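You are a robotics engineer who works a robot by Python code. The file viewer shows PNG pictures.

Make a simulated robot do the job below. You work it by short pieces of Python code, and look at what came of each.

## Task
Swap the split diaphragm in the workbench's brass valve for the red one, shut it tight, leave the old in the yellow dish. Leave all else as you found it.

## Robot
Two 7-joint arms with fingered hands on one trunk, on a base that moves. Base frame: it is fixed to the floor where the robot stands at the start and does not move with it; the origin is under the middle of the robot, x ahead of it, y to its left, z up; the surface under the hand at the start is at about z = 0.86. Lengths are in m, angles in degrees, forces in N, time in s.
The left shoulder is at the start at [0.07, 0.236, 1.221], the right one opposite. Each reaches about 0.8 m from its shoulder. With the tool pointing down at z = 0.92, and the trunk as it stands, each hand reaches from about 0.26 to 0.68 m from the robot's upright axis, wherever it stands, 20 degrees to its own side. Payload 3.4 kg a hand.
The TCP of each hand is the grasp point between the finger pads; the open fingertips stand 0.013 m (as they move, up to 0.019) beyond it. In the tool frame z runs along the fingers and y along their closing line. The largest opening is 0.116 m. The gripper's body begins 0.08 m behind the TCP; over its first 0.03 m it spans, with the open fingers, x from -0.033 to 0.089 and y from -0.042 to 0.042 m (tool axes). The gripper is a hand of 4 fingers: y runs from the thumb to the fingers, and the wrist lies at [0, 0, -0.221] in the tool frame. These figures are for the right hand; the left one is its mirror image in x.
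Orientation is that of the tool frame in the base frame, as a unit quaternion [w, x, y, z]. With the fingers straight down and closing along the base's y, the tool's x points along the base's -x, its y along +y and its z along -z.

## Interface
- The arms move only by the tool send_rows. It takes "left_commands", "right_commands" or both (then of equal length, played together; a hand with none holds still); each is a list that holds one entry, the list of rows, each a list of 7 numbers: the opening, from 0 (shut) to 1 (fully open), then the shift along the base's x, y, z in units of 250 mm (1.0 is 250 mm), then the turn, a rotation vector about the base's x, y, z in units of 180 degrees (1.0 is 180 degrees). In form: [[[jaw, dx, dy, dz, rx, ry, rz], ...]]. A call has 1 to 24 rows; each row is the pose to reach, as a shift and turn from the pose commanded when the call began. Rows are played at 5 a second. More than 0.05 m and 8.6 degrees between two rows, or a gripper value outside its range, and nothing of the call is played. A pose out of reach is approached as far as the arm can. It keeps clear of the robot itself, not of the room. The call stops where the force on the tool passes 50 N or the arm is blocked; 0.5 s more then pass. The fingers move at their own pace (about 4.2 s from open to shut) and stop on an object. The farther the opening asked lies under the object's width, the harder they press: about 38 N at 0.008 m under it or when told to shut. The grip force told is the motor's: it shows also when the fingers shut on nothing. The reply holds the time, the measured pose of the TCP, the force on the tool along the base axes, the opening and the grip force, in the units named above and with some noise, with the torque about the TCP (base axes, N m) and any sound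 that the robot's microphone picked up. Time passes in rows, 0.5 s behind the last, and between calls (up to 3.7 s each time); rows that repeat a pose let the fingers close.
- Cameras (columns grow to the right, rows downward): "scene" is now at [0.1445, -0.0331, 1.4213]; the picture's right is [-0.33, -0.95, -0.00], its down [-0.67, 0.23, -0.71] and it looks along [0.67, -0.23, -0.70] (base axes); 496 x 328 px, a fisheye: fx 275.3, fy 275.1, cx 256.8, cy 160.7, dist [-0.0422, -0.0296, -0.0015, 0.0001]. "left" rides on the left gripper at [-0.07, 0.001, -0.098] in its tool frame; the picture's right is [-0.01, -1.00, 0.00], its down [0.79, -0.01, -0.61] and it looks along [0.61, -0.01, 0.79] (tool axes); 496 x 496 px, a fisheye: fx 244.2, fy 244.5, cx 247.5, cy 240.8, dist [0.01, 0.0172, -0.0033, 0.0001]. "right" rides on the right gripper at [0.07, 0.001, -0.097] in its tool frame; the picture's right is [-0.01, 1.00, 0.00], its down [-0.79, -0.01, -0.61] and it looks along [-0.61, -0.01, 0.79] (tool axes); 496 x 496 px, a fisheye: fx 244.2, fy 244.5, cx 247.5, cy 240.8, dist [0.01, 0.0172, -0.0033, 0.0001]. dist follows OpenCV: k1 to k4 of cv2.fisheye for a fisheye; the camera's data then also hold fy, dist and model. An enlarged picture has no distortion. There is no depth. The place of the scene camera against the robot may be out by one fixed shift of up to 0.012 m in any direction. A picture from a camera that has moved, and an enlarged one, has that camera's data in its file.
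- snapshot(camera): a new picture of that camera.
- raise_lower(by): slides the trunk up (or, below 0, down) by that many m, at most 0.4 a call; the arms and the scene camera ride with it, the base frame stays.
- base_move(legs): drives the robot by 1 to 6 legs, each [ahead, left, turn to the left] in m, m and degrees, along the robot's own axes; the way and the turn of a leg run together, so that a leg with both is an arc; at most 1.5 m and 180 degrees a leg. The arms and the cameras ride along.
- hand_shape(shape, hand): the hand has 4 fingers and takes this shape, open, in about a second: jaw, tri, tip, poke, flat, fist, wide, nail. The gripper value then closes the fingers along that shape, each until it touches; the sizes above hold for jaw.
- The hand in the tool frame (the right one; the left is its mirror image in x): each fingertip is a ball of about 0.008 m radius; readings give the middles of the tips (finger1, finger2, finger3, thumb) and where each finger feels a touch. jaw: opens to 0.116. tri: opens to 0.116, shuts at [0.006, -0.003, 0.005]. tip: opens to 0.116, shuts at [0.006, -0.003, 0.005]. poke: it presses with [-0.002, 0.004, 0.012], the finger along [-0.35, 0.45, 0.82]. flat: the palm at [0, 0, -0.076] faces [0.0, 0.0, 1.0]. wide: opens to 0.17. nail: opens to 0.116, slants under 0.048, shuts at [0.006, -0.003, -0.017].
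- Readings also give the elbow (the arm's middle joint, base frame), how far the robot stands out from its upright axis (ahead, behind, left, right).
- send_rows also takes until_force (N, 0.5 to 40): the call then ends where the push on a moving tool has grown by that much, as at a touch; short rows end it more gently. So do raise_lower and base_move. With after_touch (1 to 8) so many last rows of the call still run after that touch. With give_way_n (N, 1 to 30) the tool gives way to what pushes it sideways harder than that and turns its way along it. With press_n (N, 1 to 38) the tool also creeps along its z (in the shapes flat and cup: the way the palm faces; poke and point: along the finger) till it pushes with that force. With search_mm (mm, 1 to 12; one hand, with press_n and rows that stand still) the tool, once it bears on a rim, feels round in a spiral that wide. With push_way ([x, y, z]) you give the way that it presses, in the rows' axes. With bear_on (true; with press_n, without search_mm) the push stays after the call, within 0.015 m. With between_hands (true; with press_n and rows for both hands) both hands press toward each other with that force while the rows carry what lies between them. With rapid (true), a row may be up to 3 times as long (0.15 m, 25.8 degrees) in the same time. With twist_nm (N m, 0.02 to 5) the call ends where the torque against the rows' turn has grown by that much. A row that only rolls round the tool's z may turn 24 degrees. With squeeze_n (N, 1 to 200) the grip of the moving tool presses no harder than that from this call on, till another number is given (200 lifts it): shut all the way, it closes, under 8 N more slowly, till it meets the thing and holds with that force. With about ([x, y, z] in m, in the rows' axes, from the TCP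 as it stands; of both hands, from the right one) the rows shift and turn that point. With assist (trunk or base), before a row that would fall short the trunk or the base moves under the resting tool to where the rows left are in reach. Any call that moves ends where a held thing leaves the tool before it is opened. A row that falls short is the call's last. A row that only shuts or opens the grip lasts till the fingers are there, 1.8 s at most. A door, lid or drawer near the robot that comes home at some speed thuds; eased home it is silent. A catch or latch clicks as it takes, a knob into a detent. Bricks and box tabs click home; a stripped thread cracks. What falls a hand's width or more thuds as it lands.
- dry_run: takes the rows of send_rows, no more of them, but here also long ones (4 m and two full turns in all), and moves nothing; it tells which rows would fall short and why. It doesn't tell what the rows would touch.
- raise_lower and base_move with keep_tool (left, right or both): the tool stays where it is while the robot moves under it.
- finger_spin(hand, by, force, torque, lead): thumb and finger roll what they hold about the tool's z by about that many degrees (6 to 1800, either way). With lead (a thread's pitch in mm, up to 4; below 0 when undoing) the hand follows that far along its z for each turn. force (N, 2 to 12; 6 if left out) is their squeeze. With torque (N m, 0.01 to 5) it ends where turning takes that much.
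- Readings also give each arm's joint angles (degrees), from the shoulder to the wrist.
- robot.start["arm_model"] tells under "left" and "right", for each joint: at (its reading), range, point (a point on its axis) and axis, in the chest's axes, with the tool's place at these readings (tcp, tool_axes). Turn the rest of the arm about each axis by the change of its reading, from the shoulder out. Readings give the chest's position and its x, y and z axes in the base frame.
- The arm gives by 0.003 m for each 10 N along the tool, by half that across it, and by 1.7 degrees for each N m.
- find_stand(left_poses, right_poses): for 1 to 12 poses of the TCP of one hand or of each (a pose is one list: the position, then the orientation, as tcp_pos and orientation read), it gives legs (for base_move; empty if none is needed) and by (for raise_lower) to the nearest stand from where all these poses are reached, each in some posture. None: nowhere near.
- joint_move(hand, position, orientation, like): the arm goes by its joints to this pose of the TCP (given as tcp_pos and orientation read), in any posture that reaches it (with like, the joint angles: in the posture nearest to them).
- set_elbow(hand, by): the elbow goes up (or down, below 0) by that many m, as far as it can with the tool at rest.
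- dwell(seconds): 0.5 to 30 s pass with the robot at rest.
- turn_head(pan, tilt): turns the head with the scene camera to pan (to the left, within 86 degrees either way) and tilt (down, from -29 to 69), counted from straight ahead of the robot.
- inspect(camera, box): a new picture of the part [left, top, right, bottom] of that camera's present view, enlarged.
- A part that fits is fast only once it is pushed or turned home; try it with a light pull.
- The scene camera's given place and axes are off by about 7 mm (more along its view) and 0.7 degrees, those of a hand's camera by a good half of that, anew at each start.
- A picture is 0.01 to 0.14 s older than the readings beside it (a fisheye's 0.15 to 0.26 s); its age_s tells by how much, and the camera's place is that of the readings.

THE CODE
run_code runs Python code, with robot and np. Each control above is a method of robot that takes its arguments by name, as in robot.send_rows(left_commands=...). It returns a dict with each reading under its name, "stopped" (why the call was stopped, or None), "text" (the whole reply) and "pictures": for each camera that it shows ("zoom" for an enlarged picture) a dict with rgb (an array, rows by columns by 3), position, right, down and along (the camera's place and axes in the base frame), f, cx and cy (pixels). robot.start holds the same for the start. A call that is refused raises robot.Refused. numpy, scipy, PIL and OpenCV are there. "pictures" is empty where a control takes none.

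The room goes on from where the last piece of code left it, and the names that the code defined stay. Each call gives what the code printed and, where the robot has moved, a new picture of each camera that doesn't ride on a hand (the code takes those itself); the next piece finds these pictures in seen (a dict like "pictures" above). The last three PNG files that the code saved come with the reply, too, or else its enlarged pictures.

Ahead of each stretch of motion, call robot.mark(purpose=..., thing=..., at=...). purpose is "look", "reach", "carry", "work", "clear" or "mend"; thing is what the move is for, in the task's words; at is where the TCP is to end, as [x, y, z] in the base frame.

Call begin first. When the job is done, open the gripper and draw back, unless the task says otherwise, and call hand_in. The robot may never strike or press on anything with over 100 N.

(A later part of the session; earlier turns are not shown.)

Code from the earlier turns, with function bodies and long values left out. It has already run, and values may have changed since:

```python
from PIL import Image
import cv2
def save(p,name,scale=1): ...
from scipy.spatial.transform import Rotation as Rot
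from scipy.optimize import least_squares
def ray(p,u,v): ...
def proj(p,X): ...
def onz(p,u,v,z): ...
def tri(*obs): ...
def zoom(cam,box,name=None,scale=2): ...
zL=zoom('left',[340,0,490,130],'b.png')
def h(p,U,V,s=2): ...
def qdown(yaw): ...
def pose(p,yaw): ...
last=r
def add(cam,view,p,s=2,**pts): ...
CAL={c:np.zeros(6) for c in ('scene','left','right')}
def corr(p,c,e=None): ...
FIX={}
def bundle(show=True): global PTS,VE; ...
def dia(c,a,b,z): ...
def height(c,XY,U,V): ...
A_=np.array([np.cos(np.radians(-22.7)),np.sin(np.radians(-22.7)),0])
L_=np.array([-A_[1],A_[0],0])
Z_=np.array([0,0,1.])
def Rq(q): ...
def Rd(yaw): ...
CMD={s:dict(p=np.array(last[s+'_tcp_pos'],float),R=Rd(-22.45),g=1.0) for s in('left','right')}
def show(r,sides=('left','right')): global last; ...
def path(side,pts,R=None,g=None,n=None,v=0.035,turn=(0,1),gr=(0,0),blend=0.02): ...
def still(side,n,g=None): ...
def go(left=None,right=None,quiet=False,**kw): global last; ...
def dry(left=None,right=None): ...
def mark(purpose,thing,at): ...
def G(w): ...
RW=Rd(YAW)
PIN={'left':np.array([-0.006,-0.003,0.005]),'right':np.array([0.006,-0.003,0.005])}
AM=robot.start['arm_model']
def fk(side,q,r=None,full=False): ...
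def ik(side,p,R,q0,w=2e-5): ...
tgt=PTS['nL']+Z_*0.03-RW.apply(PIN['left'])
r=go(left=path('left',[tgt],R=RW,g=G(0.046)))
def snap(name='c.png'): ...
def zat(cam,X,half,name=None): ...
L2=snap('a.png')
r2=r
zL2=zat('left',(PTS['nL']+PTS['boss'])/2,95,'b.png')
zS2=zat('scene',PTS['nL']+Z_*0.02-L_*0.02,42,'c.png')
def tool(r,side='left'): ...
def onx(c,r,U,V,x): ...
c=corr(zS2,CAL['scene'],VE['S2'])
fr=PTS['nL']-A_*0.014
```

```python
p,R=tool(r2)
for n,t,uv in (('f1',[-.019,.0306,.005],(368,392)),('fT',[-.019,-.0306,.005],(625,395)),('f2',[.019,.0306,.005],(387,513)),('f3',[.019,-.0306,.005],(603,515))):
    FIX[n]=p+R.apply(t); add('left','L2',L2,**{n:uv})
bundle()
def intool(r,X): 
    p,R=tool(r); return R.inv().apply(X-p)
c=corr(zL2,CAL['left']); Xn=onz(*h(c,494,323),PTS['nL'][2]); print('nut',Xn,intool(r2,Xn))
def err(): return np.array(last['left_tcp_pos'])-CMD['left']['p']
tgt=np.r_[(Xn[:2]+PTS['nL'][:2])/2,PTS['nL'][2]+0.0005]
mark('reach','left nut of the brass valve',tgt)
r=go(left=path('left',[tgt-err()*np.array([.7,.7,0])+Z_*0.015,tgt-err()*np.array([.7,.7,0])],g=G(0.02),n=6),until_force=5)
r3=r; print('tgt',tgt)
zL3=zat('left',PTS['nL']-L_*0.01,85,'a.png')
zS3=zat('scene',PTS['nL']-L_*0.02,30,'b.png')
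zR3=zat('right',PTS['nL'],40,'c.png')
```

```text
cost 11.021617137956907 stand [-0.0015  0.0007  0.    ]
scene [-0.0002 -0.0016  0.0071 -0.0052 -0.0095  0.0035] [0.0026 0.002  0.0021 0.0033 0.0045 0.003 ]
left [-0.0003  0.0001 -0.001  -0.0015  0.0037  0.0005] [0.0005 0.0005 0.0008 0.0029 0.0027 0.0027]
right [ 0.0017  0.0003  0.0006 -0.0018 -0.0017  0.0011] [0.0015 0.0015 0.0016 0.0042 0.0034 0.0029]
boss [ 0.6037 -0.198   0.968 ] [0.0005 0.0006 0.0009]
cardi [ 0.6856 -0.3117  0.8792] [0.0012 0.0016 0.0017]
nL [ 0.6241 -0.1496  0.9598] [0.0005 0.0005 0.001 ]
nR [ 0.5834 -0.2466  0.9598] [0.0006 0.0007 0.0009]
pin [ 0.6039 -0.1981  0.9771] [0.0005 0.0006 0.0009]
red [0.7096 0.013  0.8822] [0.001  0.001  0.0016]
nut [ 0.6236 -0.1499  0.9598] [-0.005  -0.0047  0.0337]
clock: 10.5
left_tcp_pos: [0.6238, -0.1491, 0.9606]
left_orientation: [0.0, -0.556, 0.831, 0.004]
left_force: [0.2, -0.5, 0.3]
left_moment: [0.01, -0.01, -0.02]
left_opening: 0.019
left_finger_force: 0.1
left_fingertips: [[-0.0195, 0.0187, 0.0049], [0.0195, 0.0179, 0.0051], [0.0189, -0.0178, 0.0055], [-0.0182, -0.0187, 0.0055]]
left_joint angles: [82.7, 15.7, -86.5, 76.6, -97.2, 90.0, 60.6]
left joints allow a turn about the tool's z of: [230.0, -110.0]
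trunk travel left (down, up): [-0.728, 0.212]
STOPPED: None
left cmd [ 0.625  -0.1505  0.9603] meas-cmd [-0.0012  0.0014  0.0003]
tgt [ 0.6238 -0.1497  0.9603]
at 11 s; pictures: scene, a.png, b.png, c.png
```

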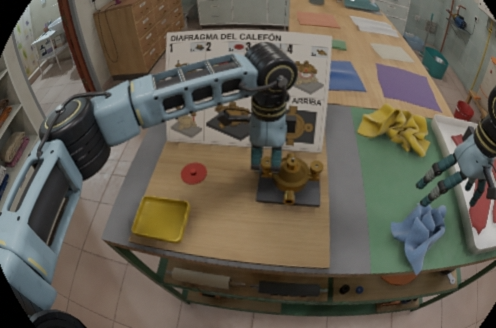

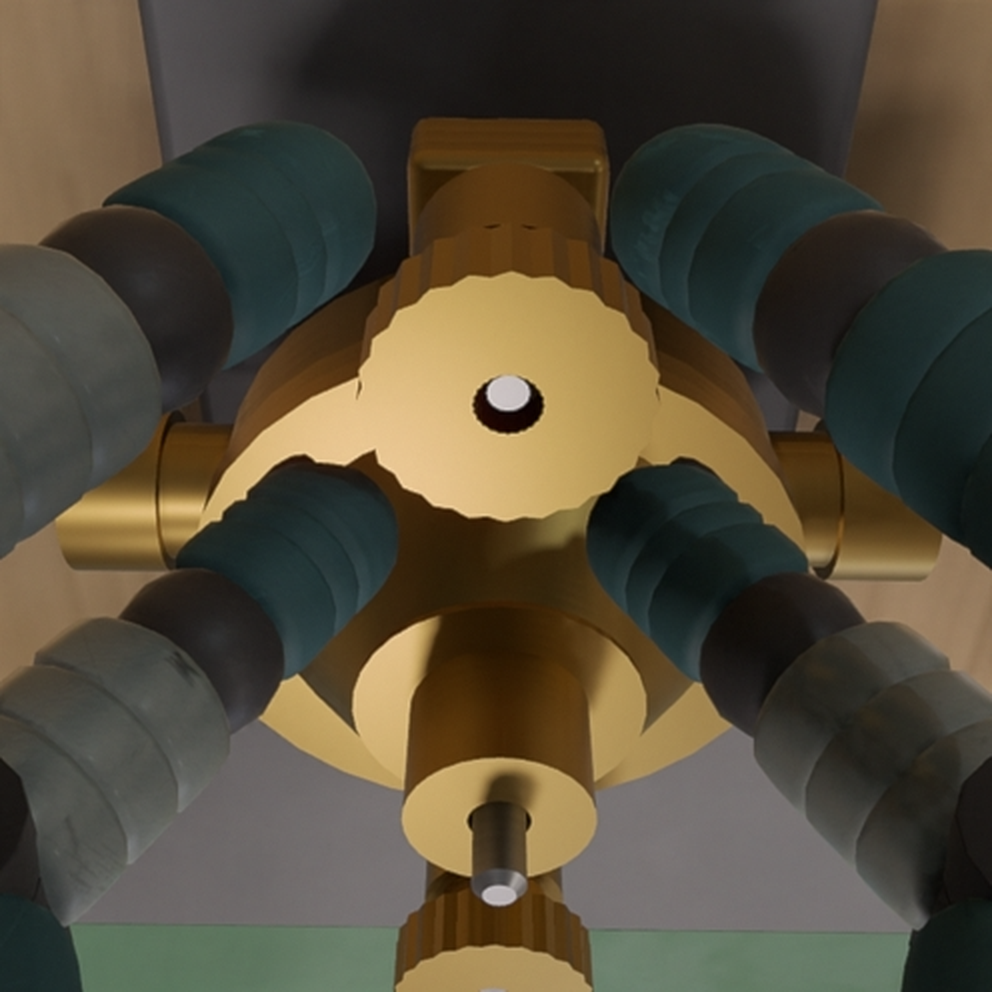

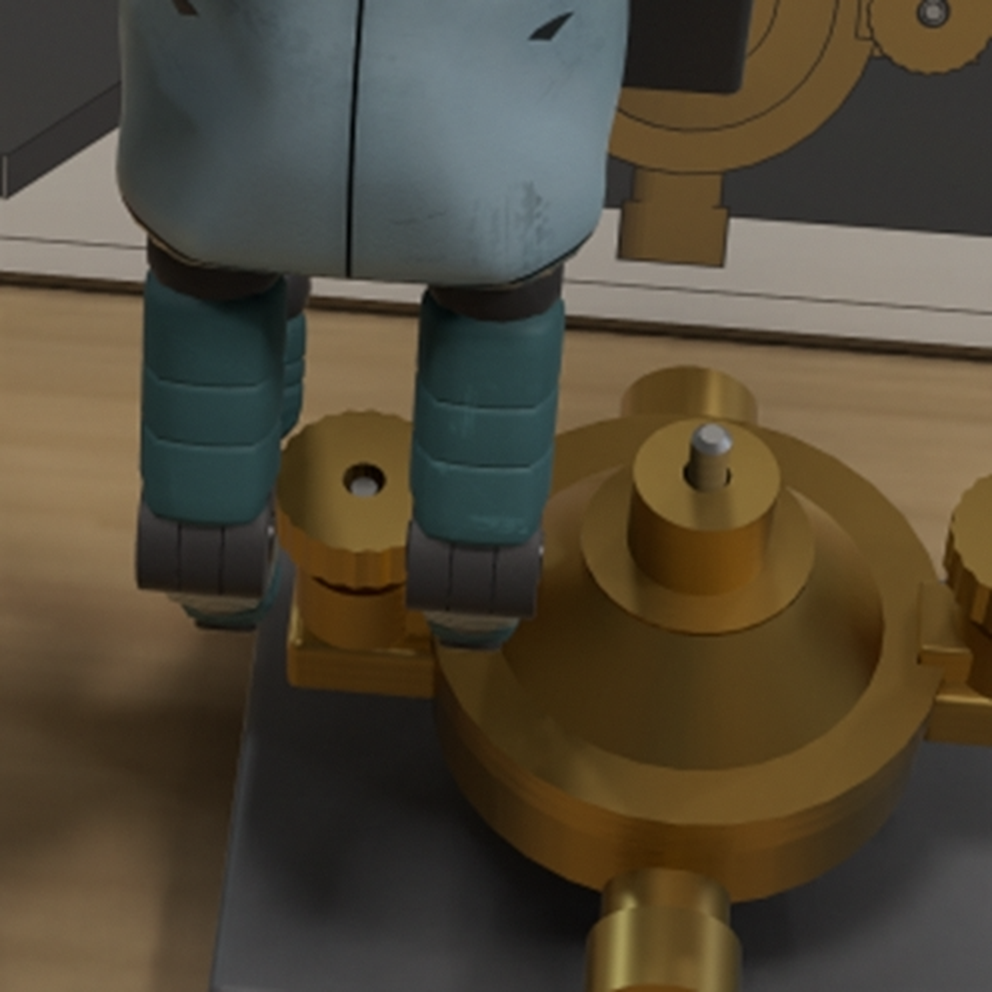

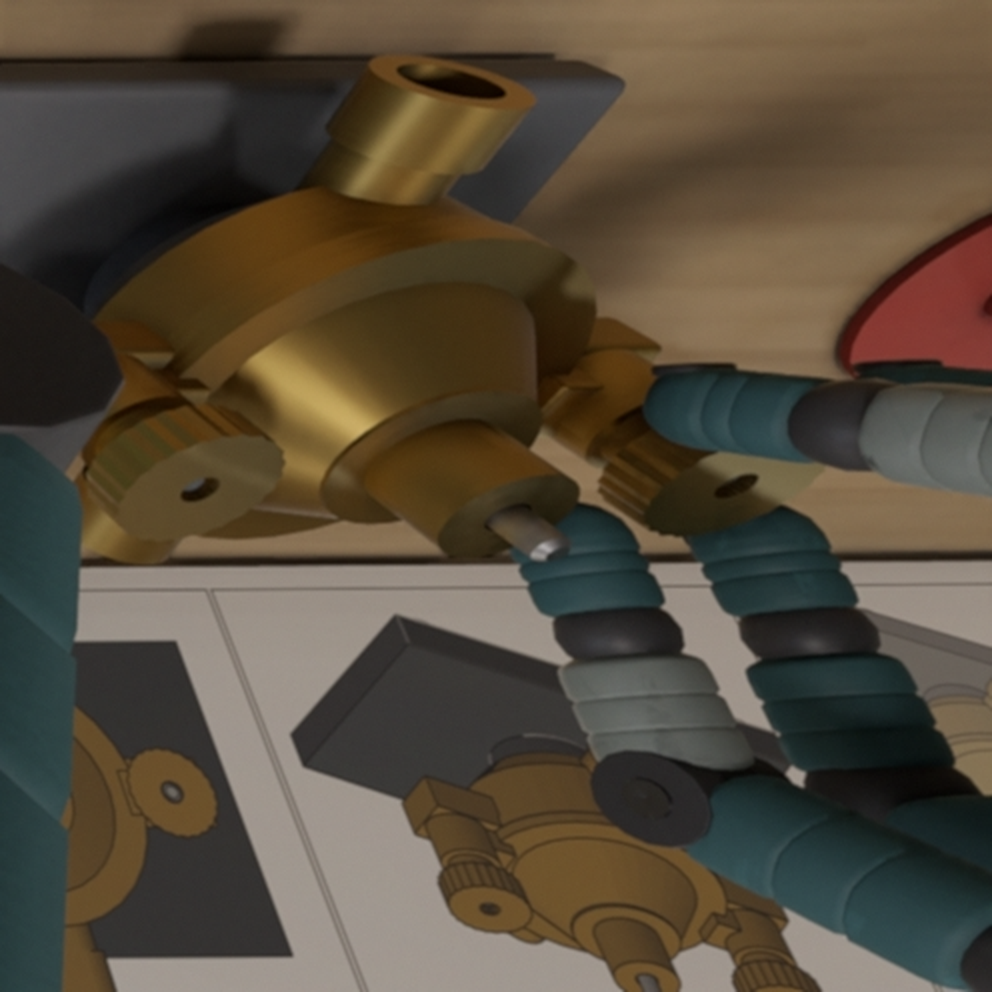

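```python
add('left','L3',zL3,nL=(508,404),pin=(498.5,895),boss=(500,819))
bundle()
c=corr(zL3,CAL['left']); Xn=onz(*h(c,508,404),PTS['nL'][2]); t=intool(r3,Xn); print('nut',Xn,t)
for n,(U,V,x) in dict(e1=(376,205,-.019),eT=(612,207,-.019),e2=(399,528,.019),e3=(587,528,.019)).items(): print(n,onx(c,r3,U,V,x))
sh=A_*0.0013-L_*np.clip(t[0],-0.001,0.001)
rows=path('left',[CMD['left']['p']+sh],g=0,n=2); rows+= [rows[-1]]*3
r=go(left=rows,squeeze_n=25); r4=r
zL4=zat('left',PTS['nL']-L_*0.01,85,'a.png')
```

```text
cost 14.466150551238536 stand [-0.0016  0.0009  0.    ]
scene [-0.0002 -0.0017  0.0064 -0.0052 -0.0093  0.0041] [0.0026 0.002  0.0021 0.0032 0.0045 0.003 ]
left [-0.0003 -0.     -0.0014 -0.002   0.0036  0.0006] [0.0005 0.0005 0.0007 0.0027 0.0027 0.0027]
right [ 0.0012  0.0002  0.0007 -0.0018 -0.0018  0.0014] [0.0015 0.0015 0.0016 0.0042 0.0033 0.0029]
boss [ 0.604  -0.1983  0.9674] [0.0005 0.0006 0.0008]
cardi [ 0.6859 -0.3122  0.8786] [0.0011 0.0016 0.0016]
nL [ 0.6243 -0.1497  0.9594] [0.0004 0.0005 0.0009]
nR [ 0.5836 -0.2469  0.9594] [0.0005 0.0007 0.0008]
pin [ 0.6041 -0.1983  0.9768] [0.0005 0.0006 0.0008]
red [0.7101 0.0132 0.8818] [0.001  0.001  0.0015]
nut [ 0.6248 -0.1498  0.9594] [ 0.0003 -0.0012  0.0012]
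e1 [-0.019   0.0104  0.0036]
eT [-0.019  -0.0099  0.0035]
e2 [0.019  0.0099 0.0051]
e3 [ 0.019  -0.0098  0.0051]
clock: 12.9
left_tcp_pos: [0.6239, -0.1498, 0.9607]
left_orientation: [-0.001, -0.555, 0.832, 0.003]
left_force: [-2.6, 0.1, 0.0]
left_mean force: [-1.87, 0.33, -0.05]
left_moment: [-0.04, -0.02, -0.02]
left_opening: 0.0
left_finger_force: 24.9
left_fingertips: [[-0.0186, 0.0059, 0.0043], [0.0195, 0.001, 0.0031], [0.0192, -0.0049, 0.0052], [-0.02, -0.0018, 0.0028]]
left_joint angles: [82.6, 15.5, -86.5, 76.2, -97.2, 89.8, 60.4]
left joints allow a turn about the tool's z of: [230.0, -110.0]
trunk travel left (down, up): [-0.728, 0.212]
STOPPED: None
left cmd [ 0.6261 -0.1513  0.9603] meas-cmd [-0.0022  0.0015  0.0004]
at 13 s; pictures: scene, a.png
```

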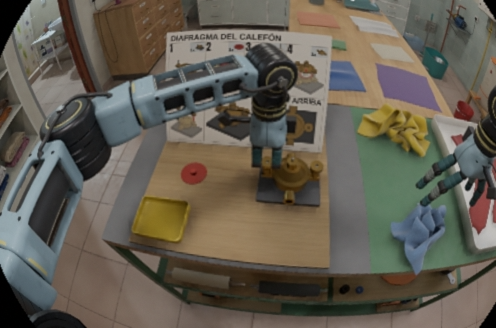

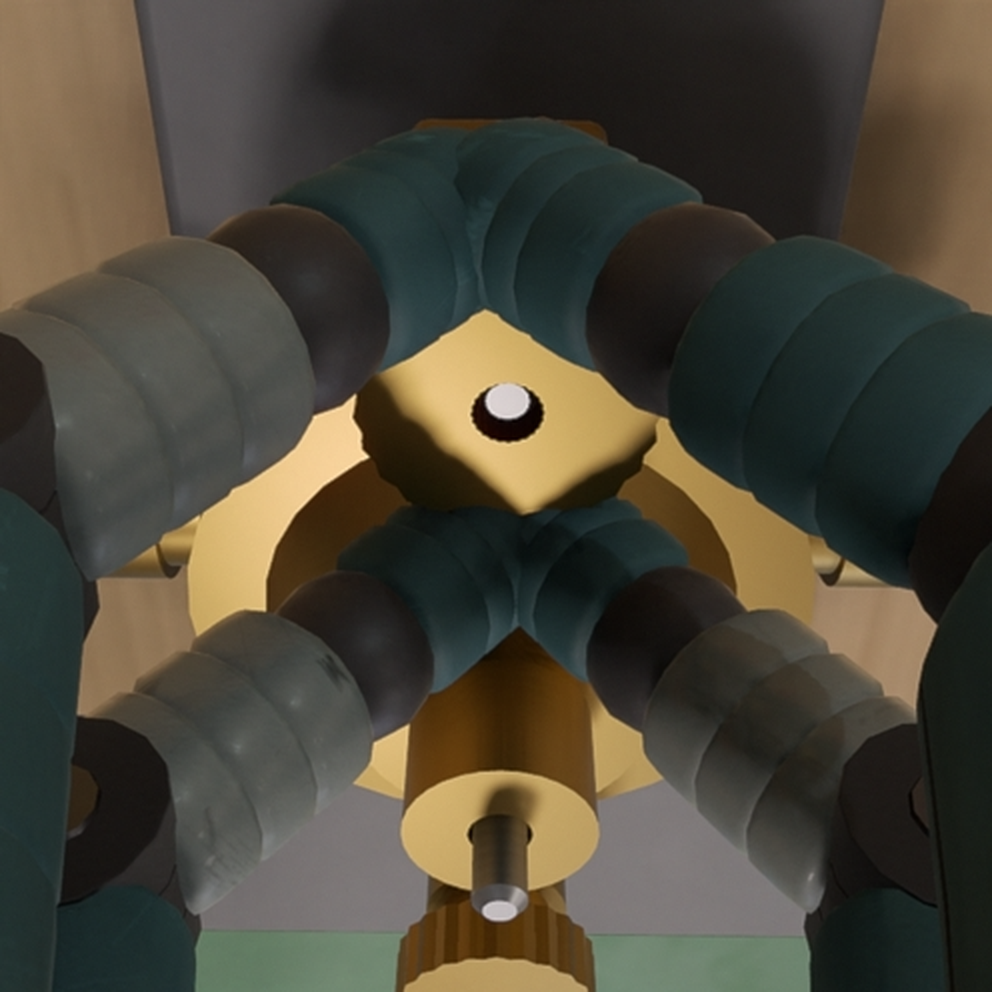

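```python
print(r4['text'])
zS4=zat('scene',PTS['nL']-L_*0.0,24,'b.png')
zR4=zat('right',PTS['nL'],30,'c.png')
```

```text
clock: 12.9
left_tcp_pos: [0.6239, -0.1498, 0.9607]
left_orientation: [-0.001, -0.555, 0.832, 0.003]
left_force: [-2.6, 0.1, 0.0]
left_mean force: [-1.87, 0.33, -0.05]
left_moment: [-0.04, -0.02, -0.02]
left_opening: 0.0
left_finger_force: 24.9
left_shape: tip
left_fingertips: [[-0.0186, 0.0059, 0.0043], [0.0195, 0.001, 0.0031], [0.0192, -0.0049, 0.0052], [-0.02, -0.0018, 0.0028]]
left_joint angles: [82.6, 15.5, -86.5, 76.2, -97.2, 89.8, 60.4]
left_elbow: [0.5587, 0.1485, 1.1901]
right_tcp_pos: [0.3862, -0.4318, 1.0462]
right_orientation: [-0.001, 0.194, 0.981, 0.002]
right_force: [-0.5, -0.4, -0.5]
right_mean force: [0.24, 0.0, 0.26]
right_moment: [0.0, -0.01, 0.0]
right_opening: 0.1158
right_finger_force: 0.1
right_shape: jaw
right_fingertips: [[0.0192, 0.0665, 0.0048], [-0.0186, 0.0664, 0.0053], [-0.0194, -0.066, 0.0052], [0.0178, -0.0661, 0.0056]]
right_joint angles: [-23.5, 115.1, 23.6, 119.0, 109.4, -77.4, -53.0]
right_elbow: [0.0884, -0.4769, 1.326]
left joints allow a turn about the tool's z of: [230.0, -110.0]
trunk travel left (down, up): [-0.728, 0.212]
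robot x, y, heading: [0.1326, 0.0165, -22.5]
stands out: [0.564, 0.263, 0.345, 0.557]
chest position: [0.1377, 0.0153, 1.2204]
chest axes: [[0.9243, -0.3816, -0.0023], [0.3816, 0.9243, 0.0012], [0.0017, -0.002, 1.0]]
head pan, tilt: [6.0, 50.1]
at 13 s; pictures: b.png, c.png
```

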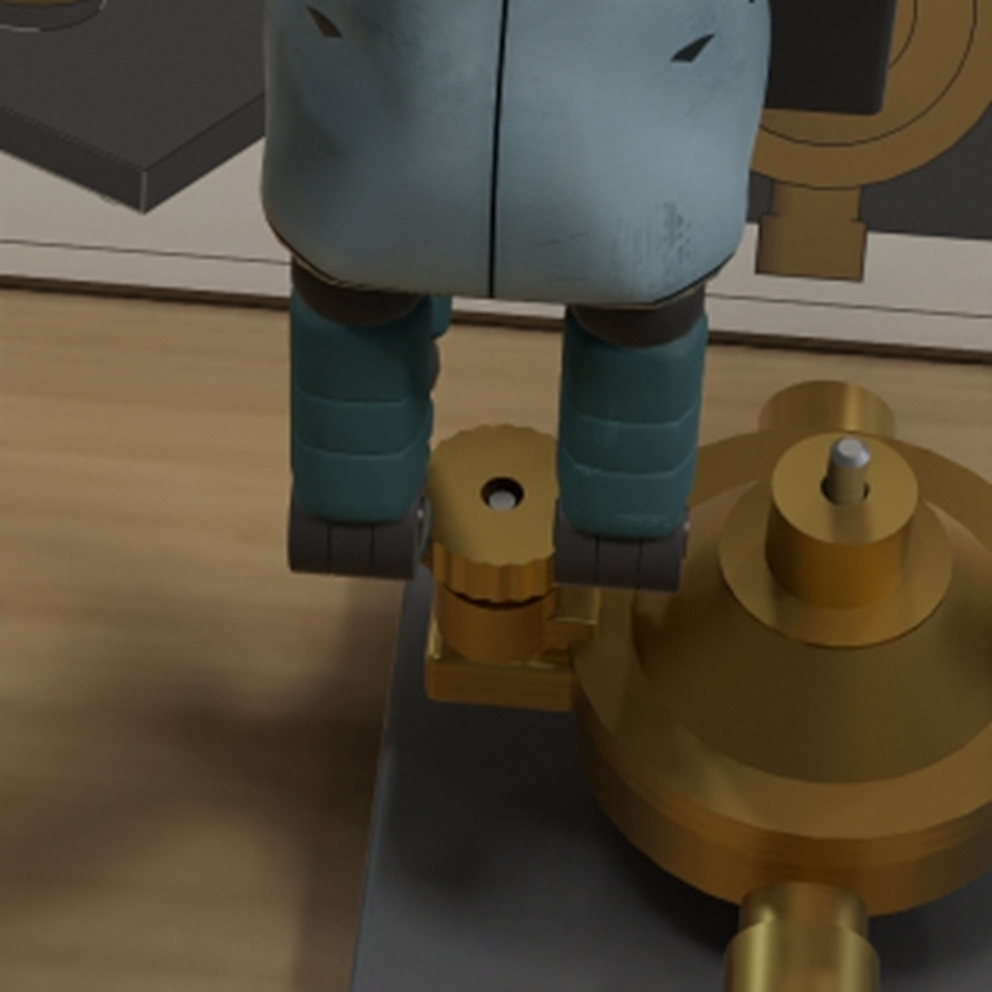

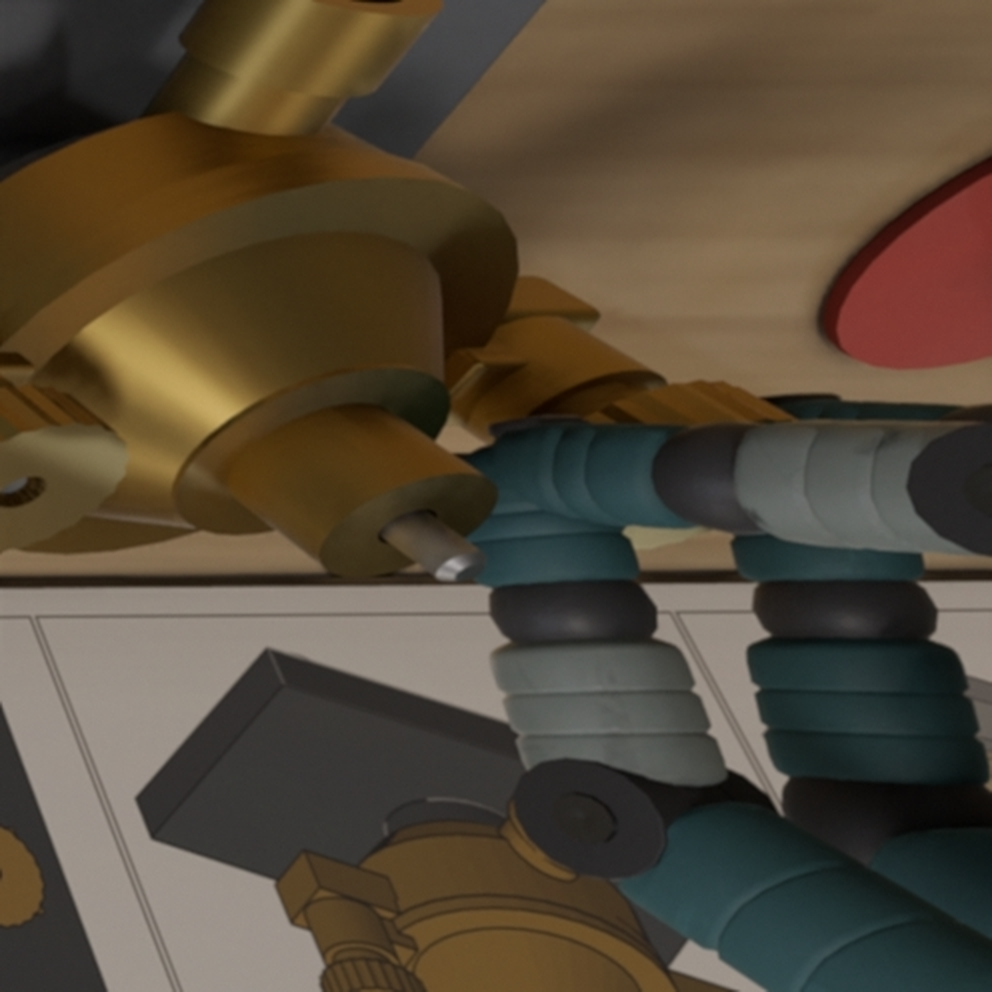

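```python
def roll(angs,g=None,lead=0.0):
    gg=CMD['left']['g'] if g is None else g
    return [[float(gg),0,0,float(lead*a/360/0.25),0,0,float(a/180)] for a in angs]
mark('work','left nut of the brass valve',PTS['nL'])
r=go(left=roll([5,15,33,56,79,97,100]),twist_nm=1.0); r5=r
zL5=zat('left',PTS['nL'],85,'a.png')
zS5=zat('scene',PTS['nL'],24,'b.png')
```

```text
clock: 14.8
left_tcp_pos: [0.626, -0.151, 0.9603]
left_orientation: [-0.002, 0.994, -0.111, -0.002]
left_force: [2.3, -1.4, -0.1]
left_moment: [-0.01, 0.05, -0.02]
left_opening: 0.0
left_finger_force: 24.6
left_fingertips: [[-0.0191, 0.0071, 0.0055], [0.0186, -0.0005, 0.0023], [0.0199, -0.0076, 0.0056], [-0.0202, -0.0011, 0.002]]
left_joint angles: [80.1, 15.3, -82.9, 76.3, -100.4, 92.1, 160.0]
left joints allow a turn about the tool's z of: [330.0, -10.0]
trunk travel left (down, up): [-0.728, 0.212]
STOPPED: None
left cmd [ 0.6261 -0.1513  0.9603] meas-cmd [-0.0001  0.0003  0.    ]
at 15 s; pictures: scene, a.png, b.png
```

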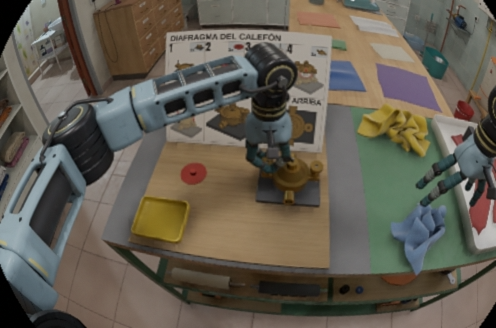

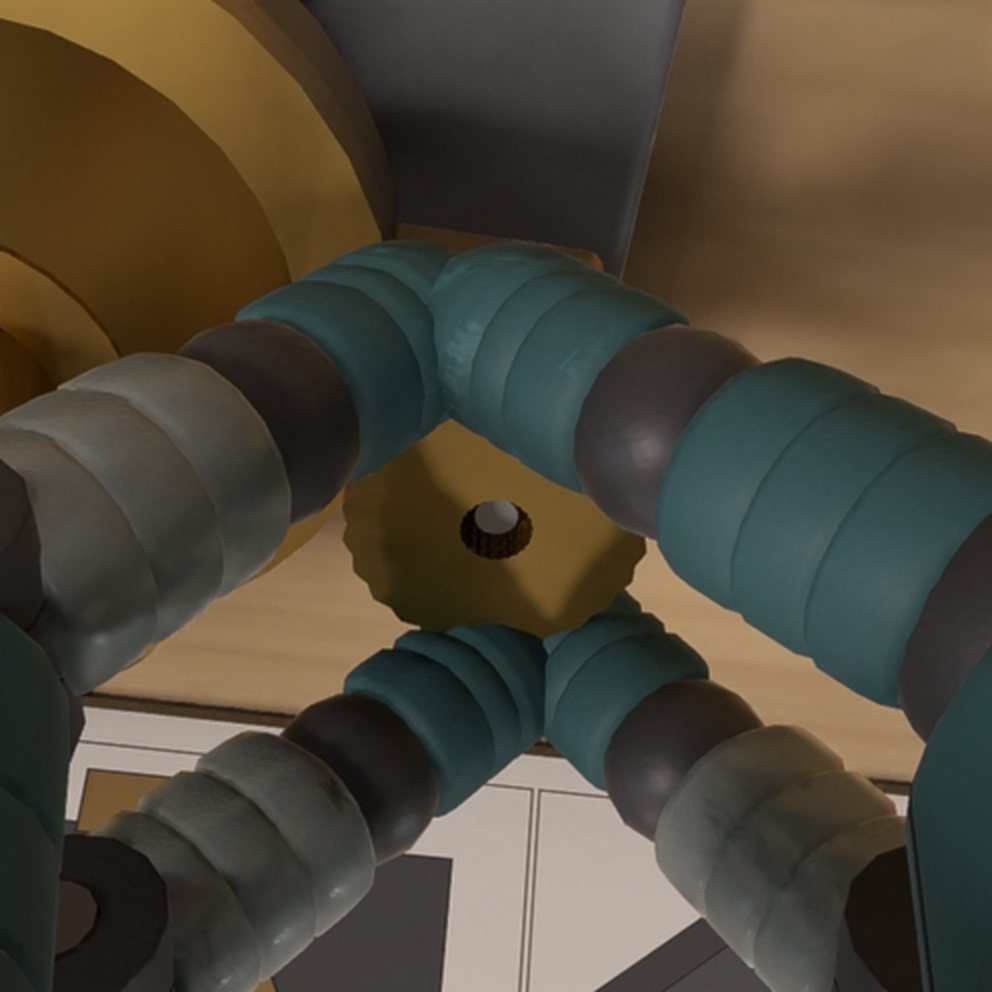

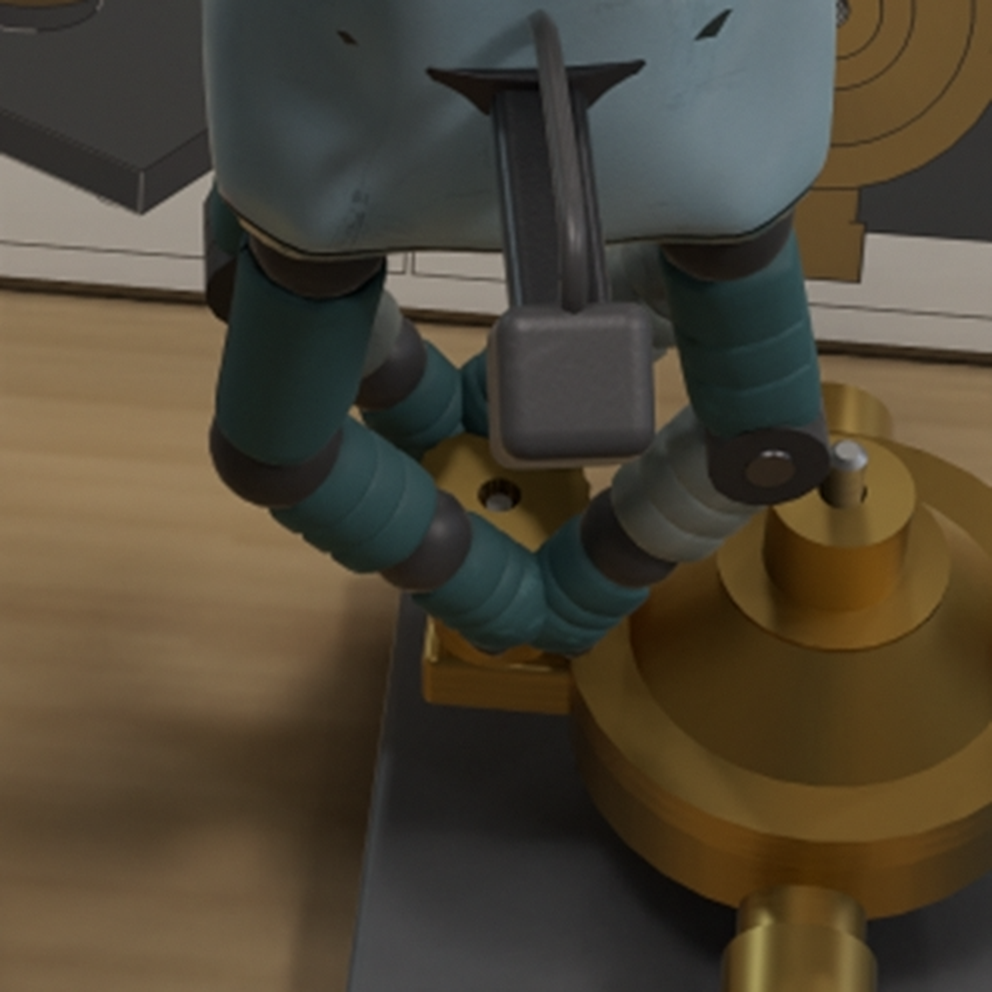

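```python
for z,r_,uv in ((zL3,r3,(508,404)),(zL4,r4,(507.5,412)),(zL5,r5,(496,530))):
    c=corr(z,CAL['left']); X=onz(*h(c,*uv),0.9596); print(X,intool(r_,X), 'cam in tool',intool(r_,z['position']))
def pad(rows,n): return rows+[rows[-1]]*n
def rollrows(a0,a1,step=23.5):
    d=a1-a0; n=int(np.ceil((abs(d)-20)/step)); s=np.sign(d)
    return [a0+s*10]+list(np.linspace(a0+s*10,a1-s*10,n+1)[1:])+[a1]
try: dry(left=roll(rollrows(0,-320),lead=0.002))
except Exception as e: print(e)
a=cv2.cvtColor(zS4['rgb'],cv2.COLOR_RGB2GRAY).astype(np.float32); b=cv2.cvtColor(zS5['rgb'],cv2.COLOR_RGB2GRAY).astype(np.float32)
print(zS4['cx'],zS5['cx'],zS4['cy'],zS5['cy'])
for n,(x0,y0,x1,y1) in dict(card=(10,40,95,160),valve=(300,360,490,490),plate=(150,360,260,490)).items():
    print(n,cv2.phaseCorrelate(a[y0:y1,x0:x1].copy(),b[y0:y1,x0:x1].copy(),cv2.createHanningWindow((x1-x0,y1-y0),cv2.CV_32F)))
```

```text
[ 0.6249 -0.1497  0.9596] [ 0.0001 -0.0012  0.001 ] cam in tool [-0.07    0.001  -0.0968]
[ 0.6246 -0.1508  0.9596] [ 0.0007 -0.0011  0.0011] cam in tool [-0.0693  0.0005 -0.0953]
[ 0.6271 -0.1501  0.9596] [ 0.0009 -0.0011  0.0007] cam in tool [-0.0711  0.     -0.0981]
every row is in reach
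left fingertips at the last pose, as now bent (base frame): [[0.611, -0.165, 0.953], [0.642, -0.141, 0.956], [0.638, -0.134, 0.952], [0.607, -0.158, 0.956]]
178.5 178.5 239.4 239.4
card ((-1.10114532408803, 0.7983731667674121), 1.00729495578342)
valve ((-1.21679180877382, 2.09233382940603), 1.0514615576944233)
plate ((-0.9782512171712767, 0.5459244003791639), 0.371662518536603)
at 15 s; pictures: scene
```

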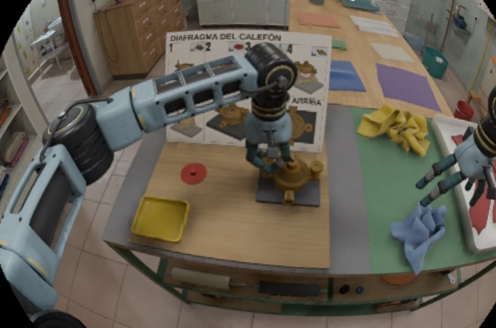

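```python
CT=[(intool(r_,z['position']),tool(r_)[1].inv().apply(np.array([z['right'],z['down'],z['along']]))) for z,r_ in ((zL,robot.start),(zL2,r2),(zL3,r3),(zL4,r4),(zL5,r5))]
CTp=np.array([-0.070,0.0008,-0.0976]); CTR=np.mean([c[1] for c in CT],axis=0); print([c[0] for c in CT],CTR)
def tcam(z):
    q=dict(z); q['position']=CTp; q['right'],q['down'],q['along']=CTR; return corr(q,CAL['left'])
def stroke(back,fwd,lead,sq=10,op=0.018,**kw):
    rows=still('left',1,G(op))+roll(rollrows(0,back),g=G(op)); rows+=[[0.0]+rows[-1][1:]]
    go(left=rows,squeeze_n=sq,quiet=True); print(last['left_fingertips'],last['left_force'])
    return go(left=roll(rollrows(0,fwd),lead=lead),**kw)
r=stroke(-320,320,0.0015,twist_nm=0.6); r6=r
zL6=zat('left',PTS['nL'],50,'a.png')
zS6=zat('scene',PTS['nL'],24,'b.png')
```

```text
[array([-0.0702,  0.0018, -0.0964]), array([-0.0703,  0.0006, -0.0961]), array([-0.07  ,  0.001 , -0.0968]), array([-0.0693,  0.0005, -0.0953]), array([-0.0711,  0.    , -0.0981])] [[-0.008  -1.     -0.0011]
 [ 0.7949 -0.0057 -0.6068]
 [ 0.6067 -0.0057  0.7949]]
left cmd [ 0.6261 -0.1513  0.9603] meas-cmd [-0.0001  0.0015 -0.0016]
[[-0.0193, 0.0064, 0.004], [0.0198, 0.0063, 0.0036], [0.0187, -0.0064, 0.0032], [-0.0191, -0.0048, 0.004]] [-0.5, 0.2, -0.4]
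clock: 24.4
left_tcp_pos: [0.6256, -0.15, 0.9609]
left_orientation: [-0.001, 0.994, -0.113, -0.001]
left_force: [-0.8, 0.4, -1.0]
left_moment: [-0.01, 0.0, 0.02]
left_opening: 0.0
left_finger_force: 10.2
left_fingertips: [[-0.0193, 0.0064, 0.004], [0.0198, 0.0063, 0.0036], [0.0187, -0.0064, 0.0032], [-0.0191, -0.0048, 0.004]]
left_joint angles: [79.8, 15.3, -82.5, 76.4, -100.7, 92.4, 159.8]
left joints allow a turn about the tool's z of: [330.0, -10.0]
trunk travel left (down, up): [-0.728, 0.212]
STOPPED: None
left cmd [ 0.6261 -0.1513  0.9616] meas-cmd [-0.0005  0.0013 -0.0007]
at 24 s; pictures: scene, a.png, b.png
```

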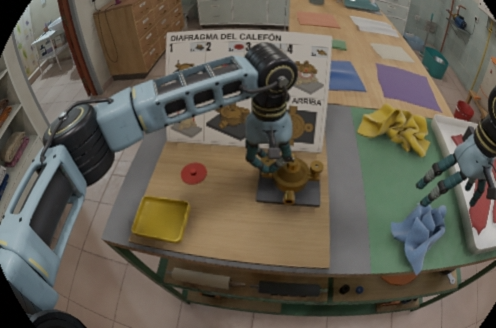

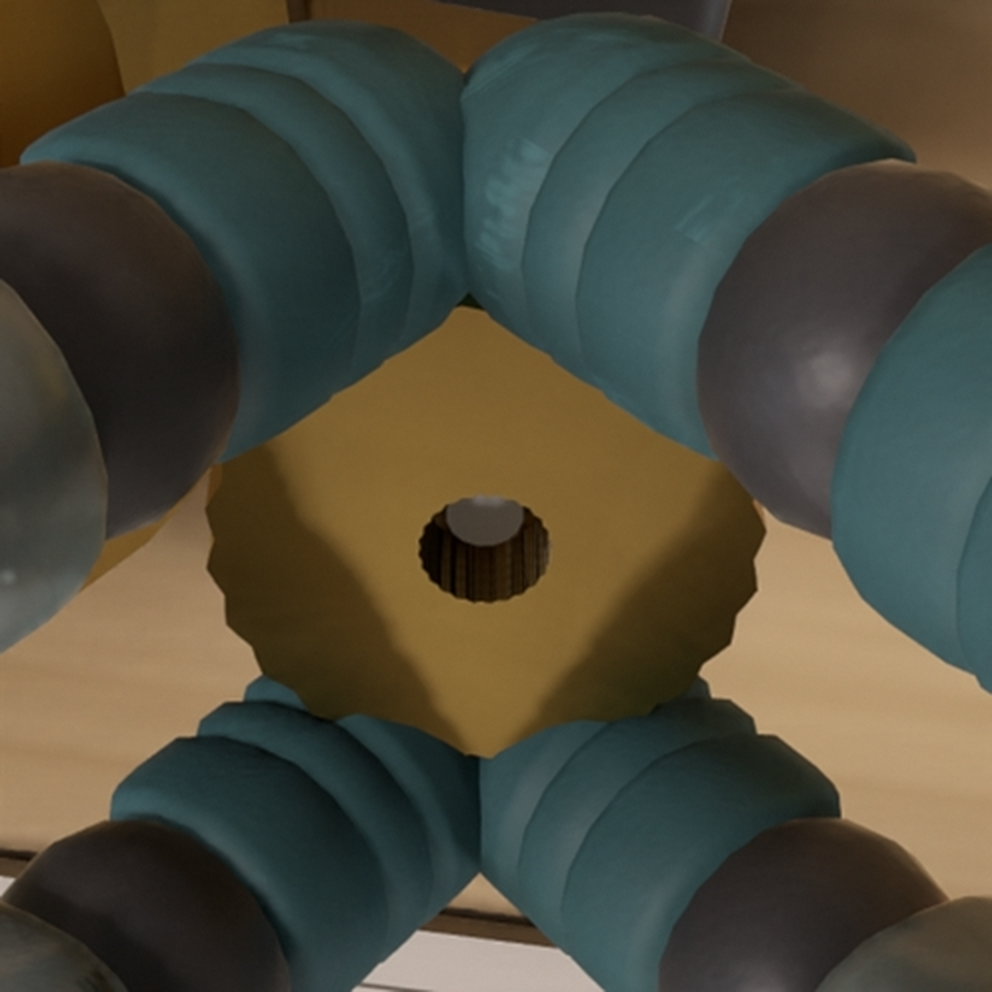

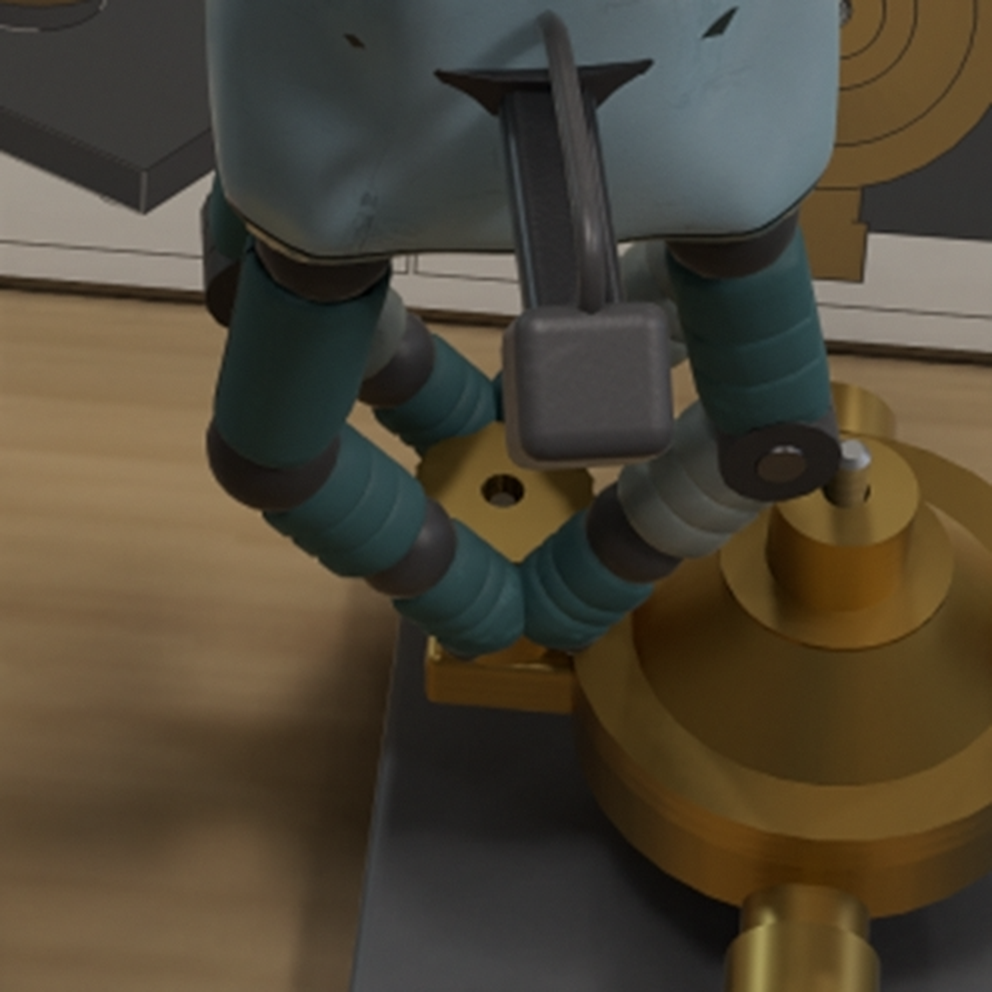

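```python
CTp=np.array([-0.070,0.0008,-0.0970])
def tz(c,U,V,z):
    o,d=ray(*h(c,U,V)); return o+d*(z-o[2])/d[2]
def nutpose(z,hole,l,r_,stud=None,D=0.0287):
    c=tcam(z); d0=np.linalg.norm(tz(c,*l,0)-tz(c,*r_,0)); zz=c['position'][2]+(0-c['position'][2])*D/d0
    X=tz(c,*hole,zz); dep=None
    if stud: dep=height(c,X,*stud)-zz
    return X,dep
print(nutpose(zL3,(508,404),(358,398),(660,398),(508,392.5)))
print(nutpose(zL5,(496,530),(343,533),(648,533),(496,515.5)))
print(nutpose(zL6,(484,549),(207,550),(766,550),(484,515)))
c=corr(zS3,CAL['scene']); 
print('ear top',height(c,PTS['nL']-A_*0.0075,358,592),'lower ear top',height(c,PTS['nL']-A_*0.0095,354,646),'nut top',height(c,PTS['nL'],364,480),'head bottom',height(c,PTS['nL']-A_*0.014,360,588))
```

```text
(array([ 0.0017, -0.0015,  0.0028]), np.float64(0.0019004508274351878))
(array([ 0.0008, -0.0004,  0.0006]), np.float64(0.0023525221308672017))
(array([ 0.0005, -0.0002, -0.0012]), np.float64(0.003002630979991719))
ear top 0.9403401767946155 lower ear top 0.9286018954425392 nut top 0.9594222629622856 head bottom 0.9498363505158904
at 24 s; pictures: none, as the robot has not moved
```

```python
NB=[200,190,300,290]
def ustroke(z0,sq=15,op=0.018,pull=0.002,pitch=0.001,A=320):
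    """wind back to height z0, grip, undo by A degrees, ending in a light pull"""
    dz=z0-CMD['left']['p'][2]
    rows=still('left',1,G(op))+roll(rollrows(0,-A),g=G(op))
    for i,w in enumerate(rows[1:]): w[3]=float(dz*min(1,(i+1)/4)/0.25)
    rows+=[[0.0]+rows[-1][1:]]
    r0=go(left=rows,squeeze_n=sq,quiet=True); za=zoom('left',NB)
    rows=roll(rollrows(0,A),lead=pitch)
    for k,f in ((-3,.33),(-2,.67),(-1,1)): rows[k][3]+=pull*f/0.25
    r=go(left=rows,twist_nm=0.6,quiet=True); zb=zoom('left',NB)
    print('F0',r0['left_force'],'F',r['left_force'],'M',r['left_moment'],'tips y',[t[1] for t in r['left_fingertips']],'clock',r['clock'],[l for l in r['text'].split('\n') if 'sound' in l or 'heard' in l])
    return r,za,zb
r,za,zb=ustroke(0.9616)
Image.fromarray(np.hstack([za['rgb'],zb['rgb']])).resize((1984,992),Image.LANCZOS).save('a.png')
zS7=zat('scene',PTS['nL'],24,'b.png')
```

```text
left cmd [ 0.6261 -0.1513  0.9616] meas-cmd [-0.0008  0.0017  0.0008]
left cmd [ 0.6261 -0.1513  0.9645] meas-cmd [0.0001 0.0008 0.0004]
F0 [0.0, 0.4, -0.2] F [3.1, -0.5, 1.9] M [0.02, -0.06, 0.01] tips y [0.0067, -0.0005, -0.0055, 0.0015] clock 34.3 []
at 34 s; pictures: scene, a.png, b.png
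```

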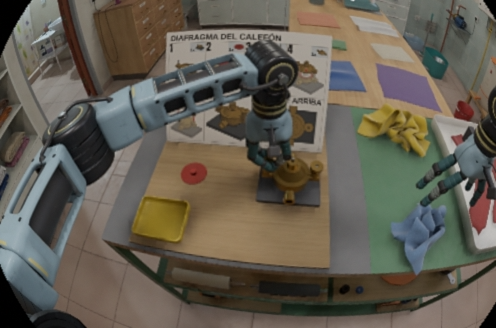

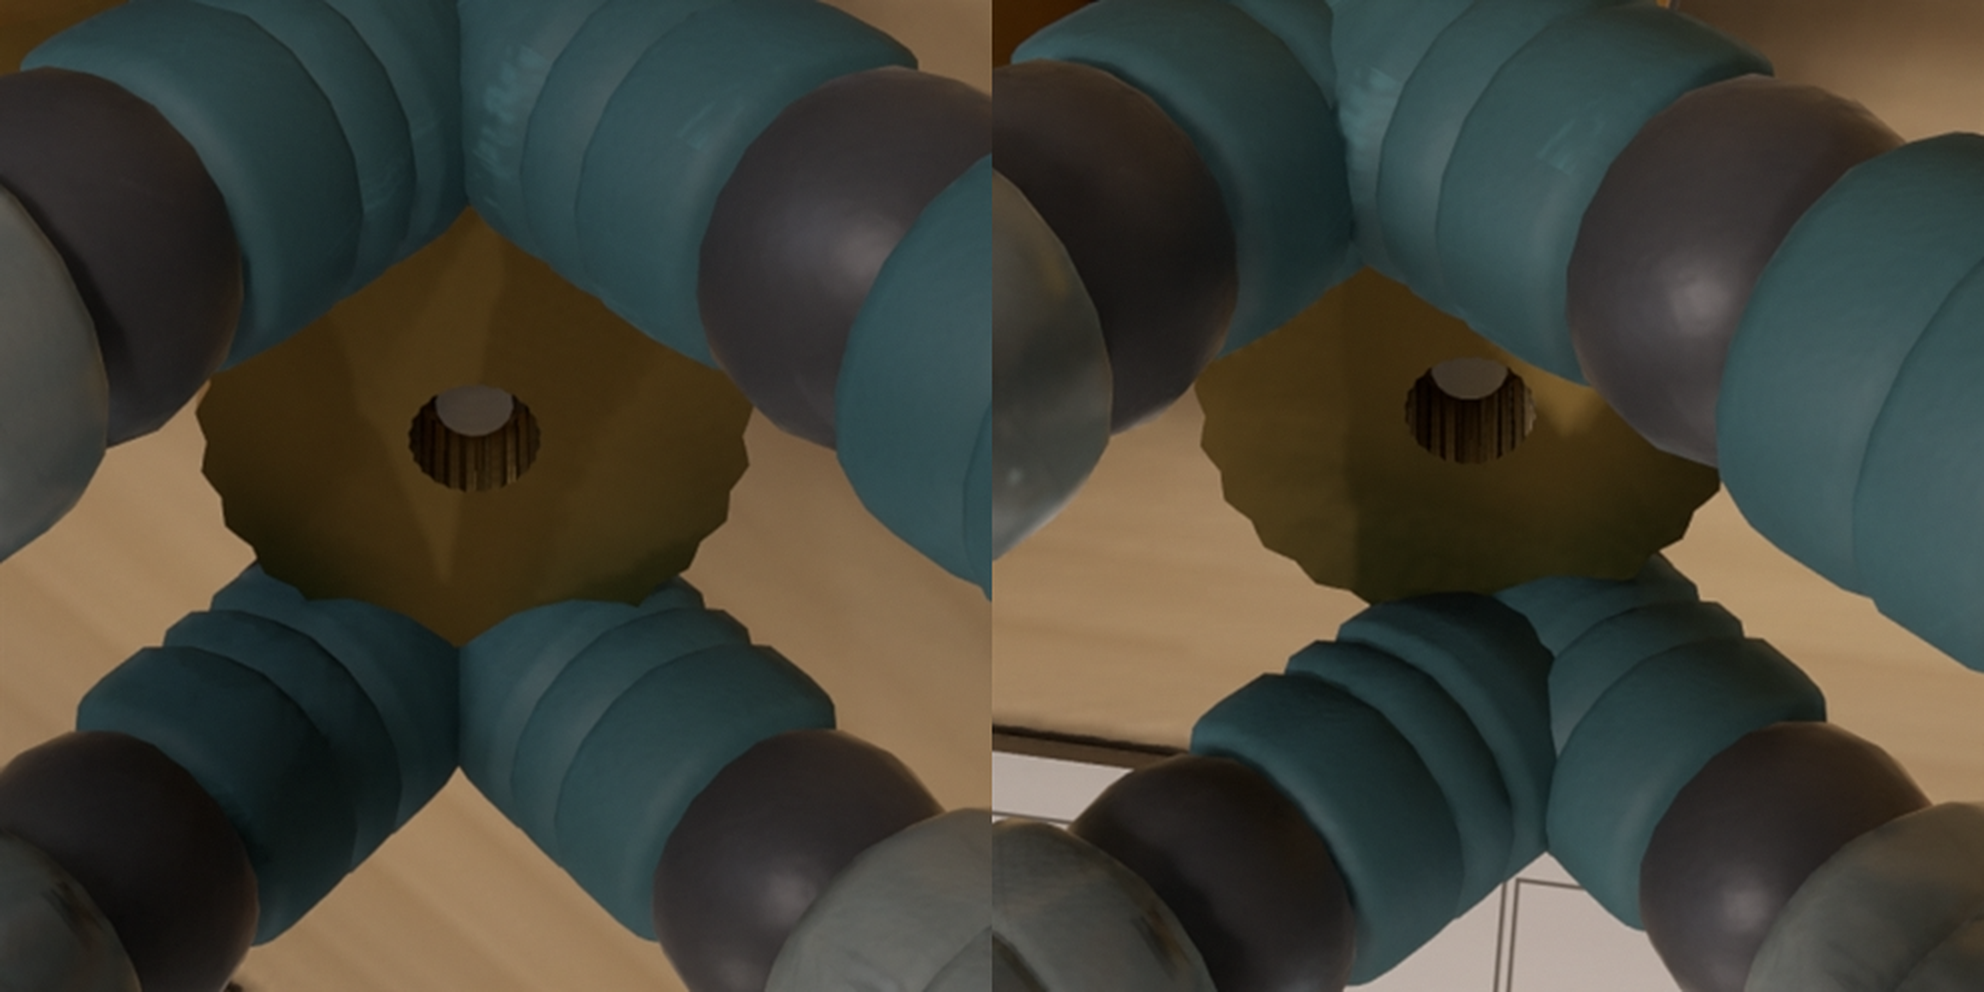

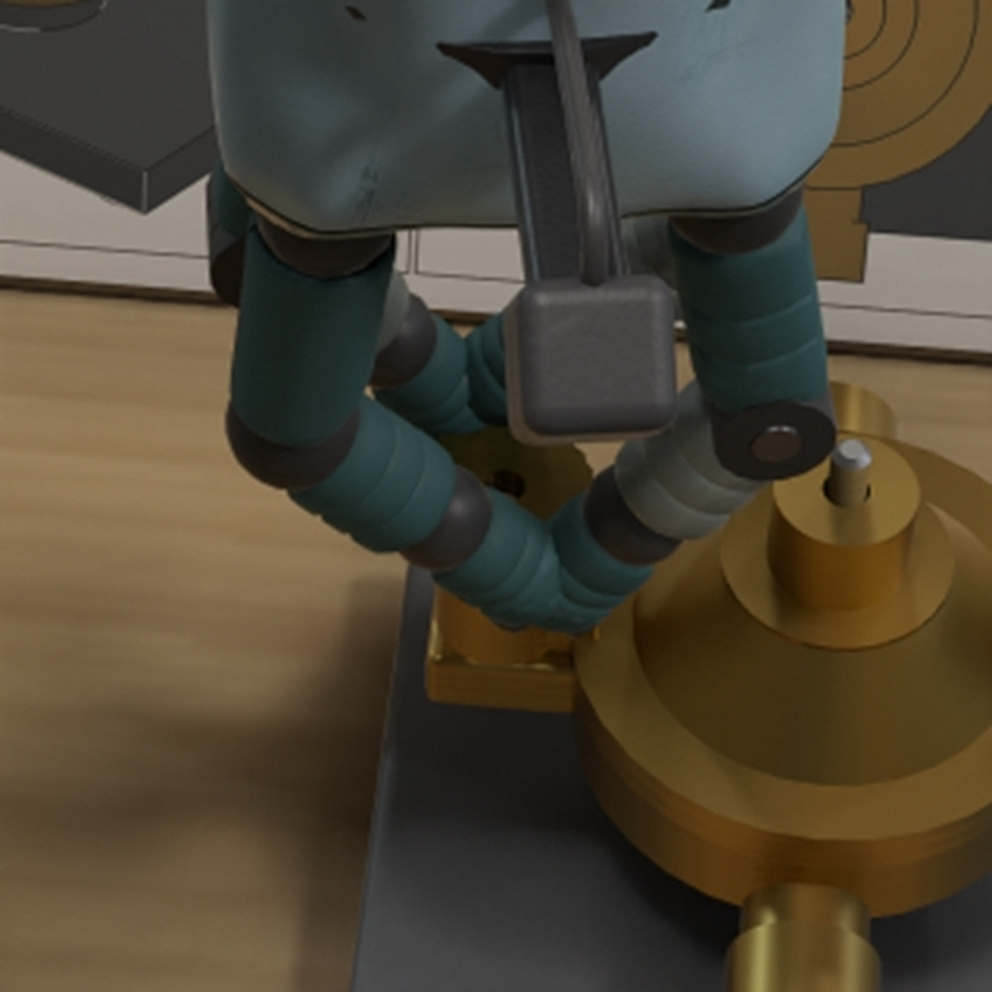

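```python
def pair(za,zb,name='a.png'): Image.fromarray(np.hstack([za['rgb'],zb['rgb']])).save(name)
z0=0.9604
r,za,zb=ustroke(z0,sq=10,op=0.016); pair(za,zb)
TURN=100+320*3
```

```text
left cmd [ 0.6261 -0.1513  0.9604] meas-cmd [-0.0014  0.0014 -0.0009]
left cmd [ 0.6261 -0.1513  0.9633] meas-cmd [ 0.0005  0.0015 -0.0013]
F0 [0.2, 0.3, -0.2] F [-0.2, 0.8, -3.8] M [0.01, 0.01, 0.01] tips y [0.0065, 0.0058, -0.0057, -0.0047] clock 43.5 []
at 43 s; pictures: scene, a.png
```

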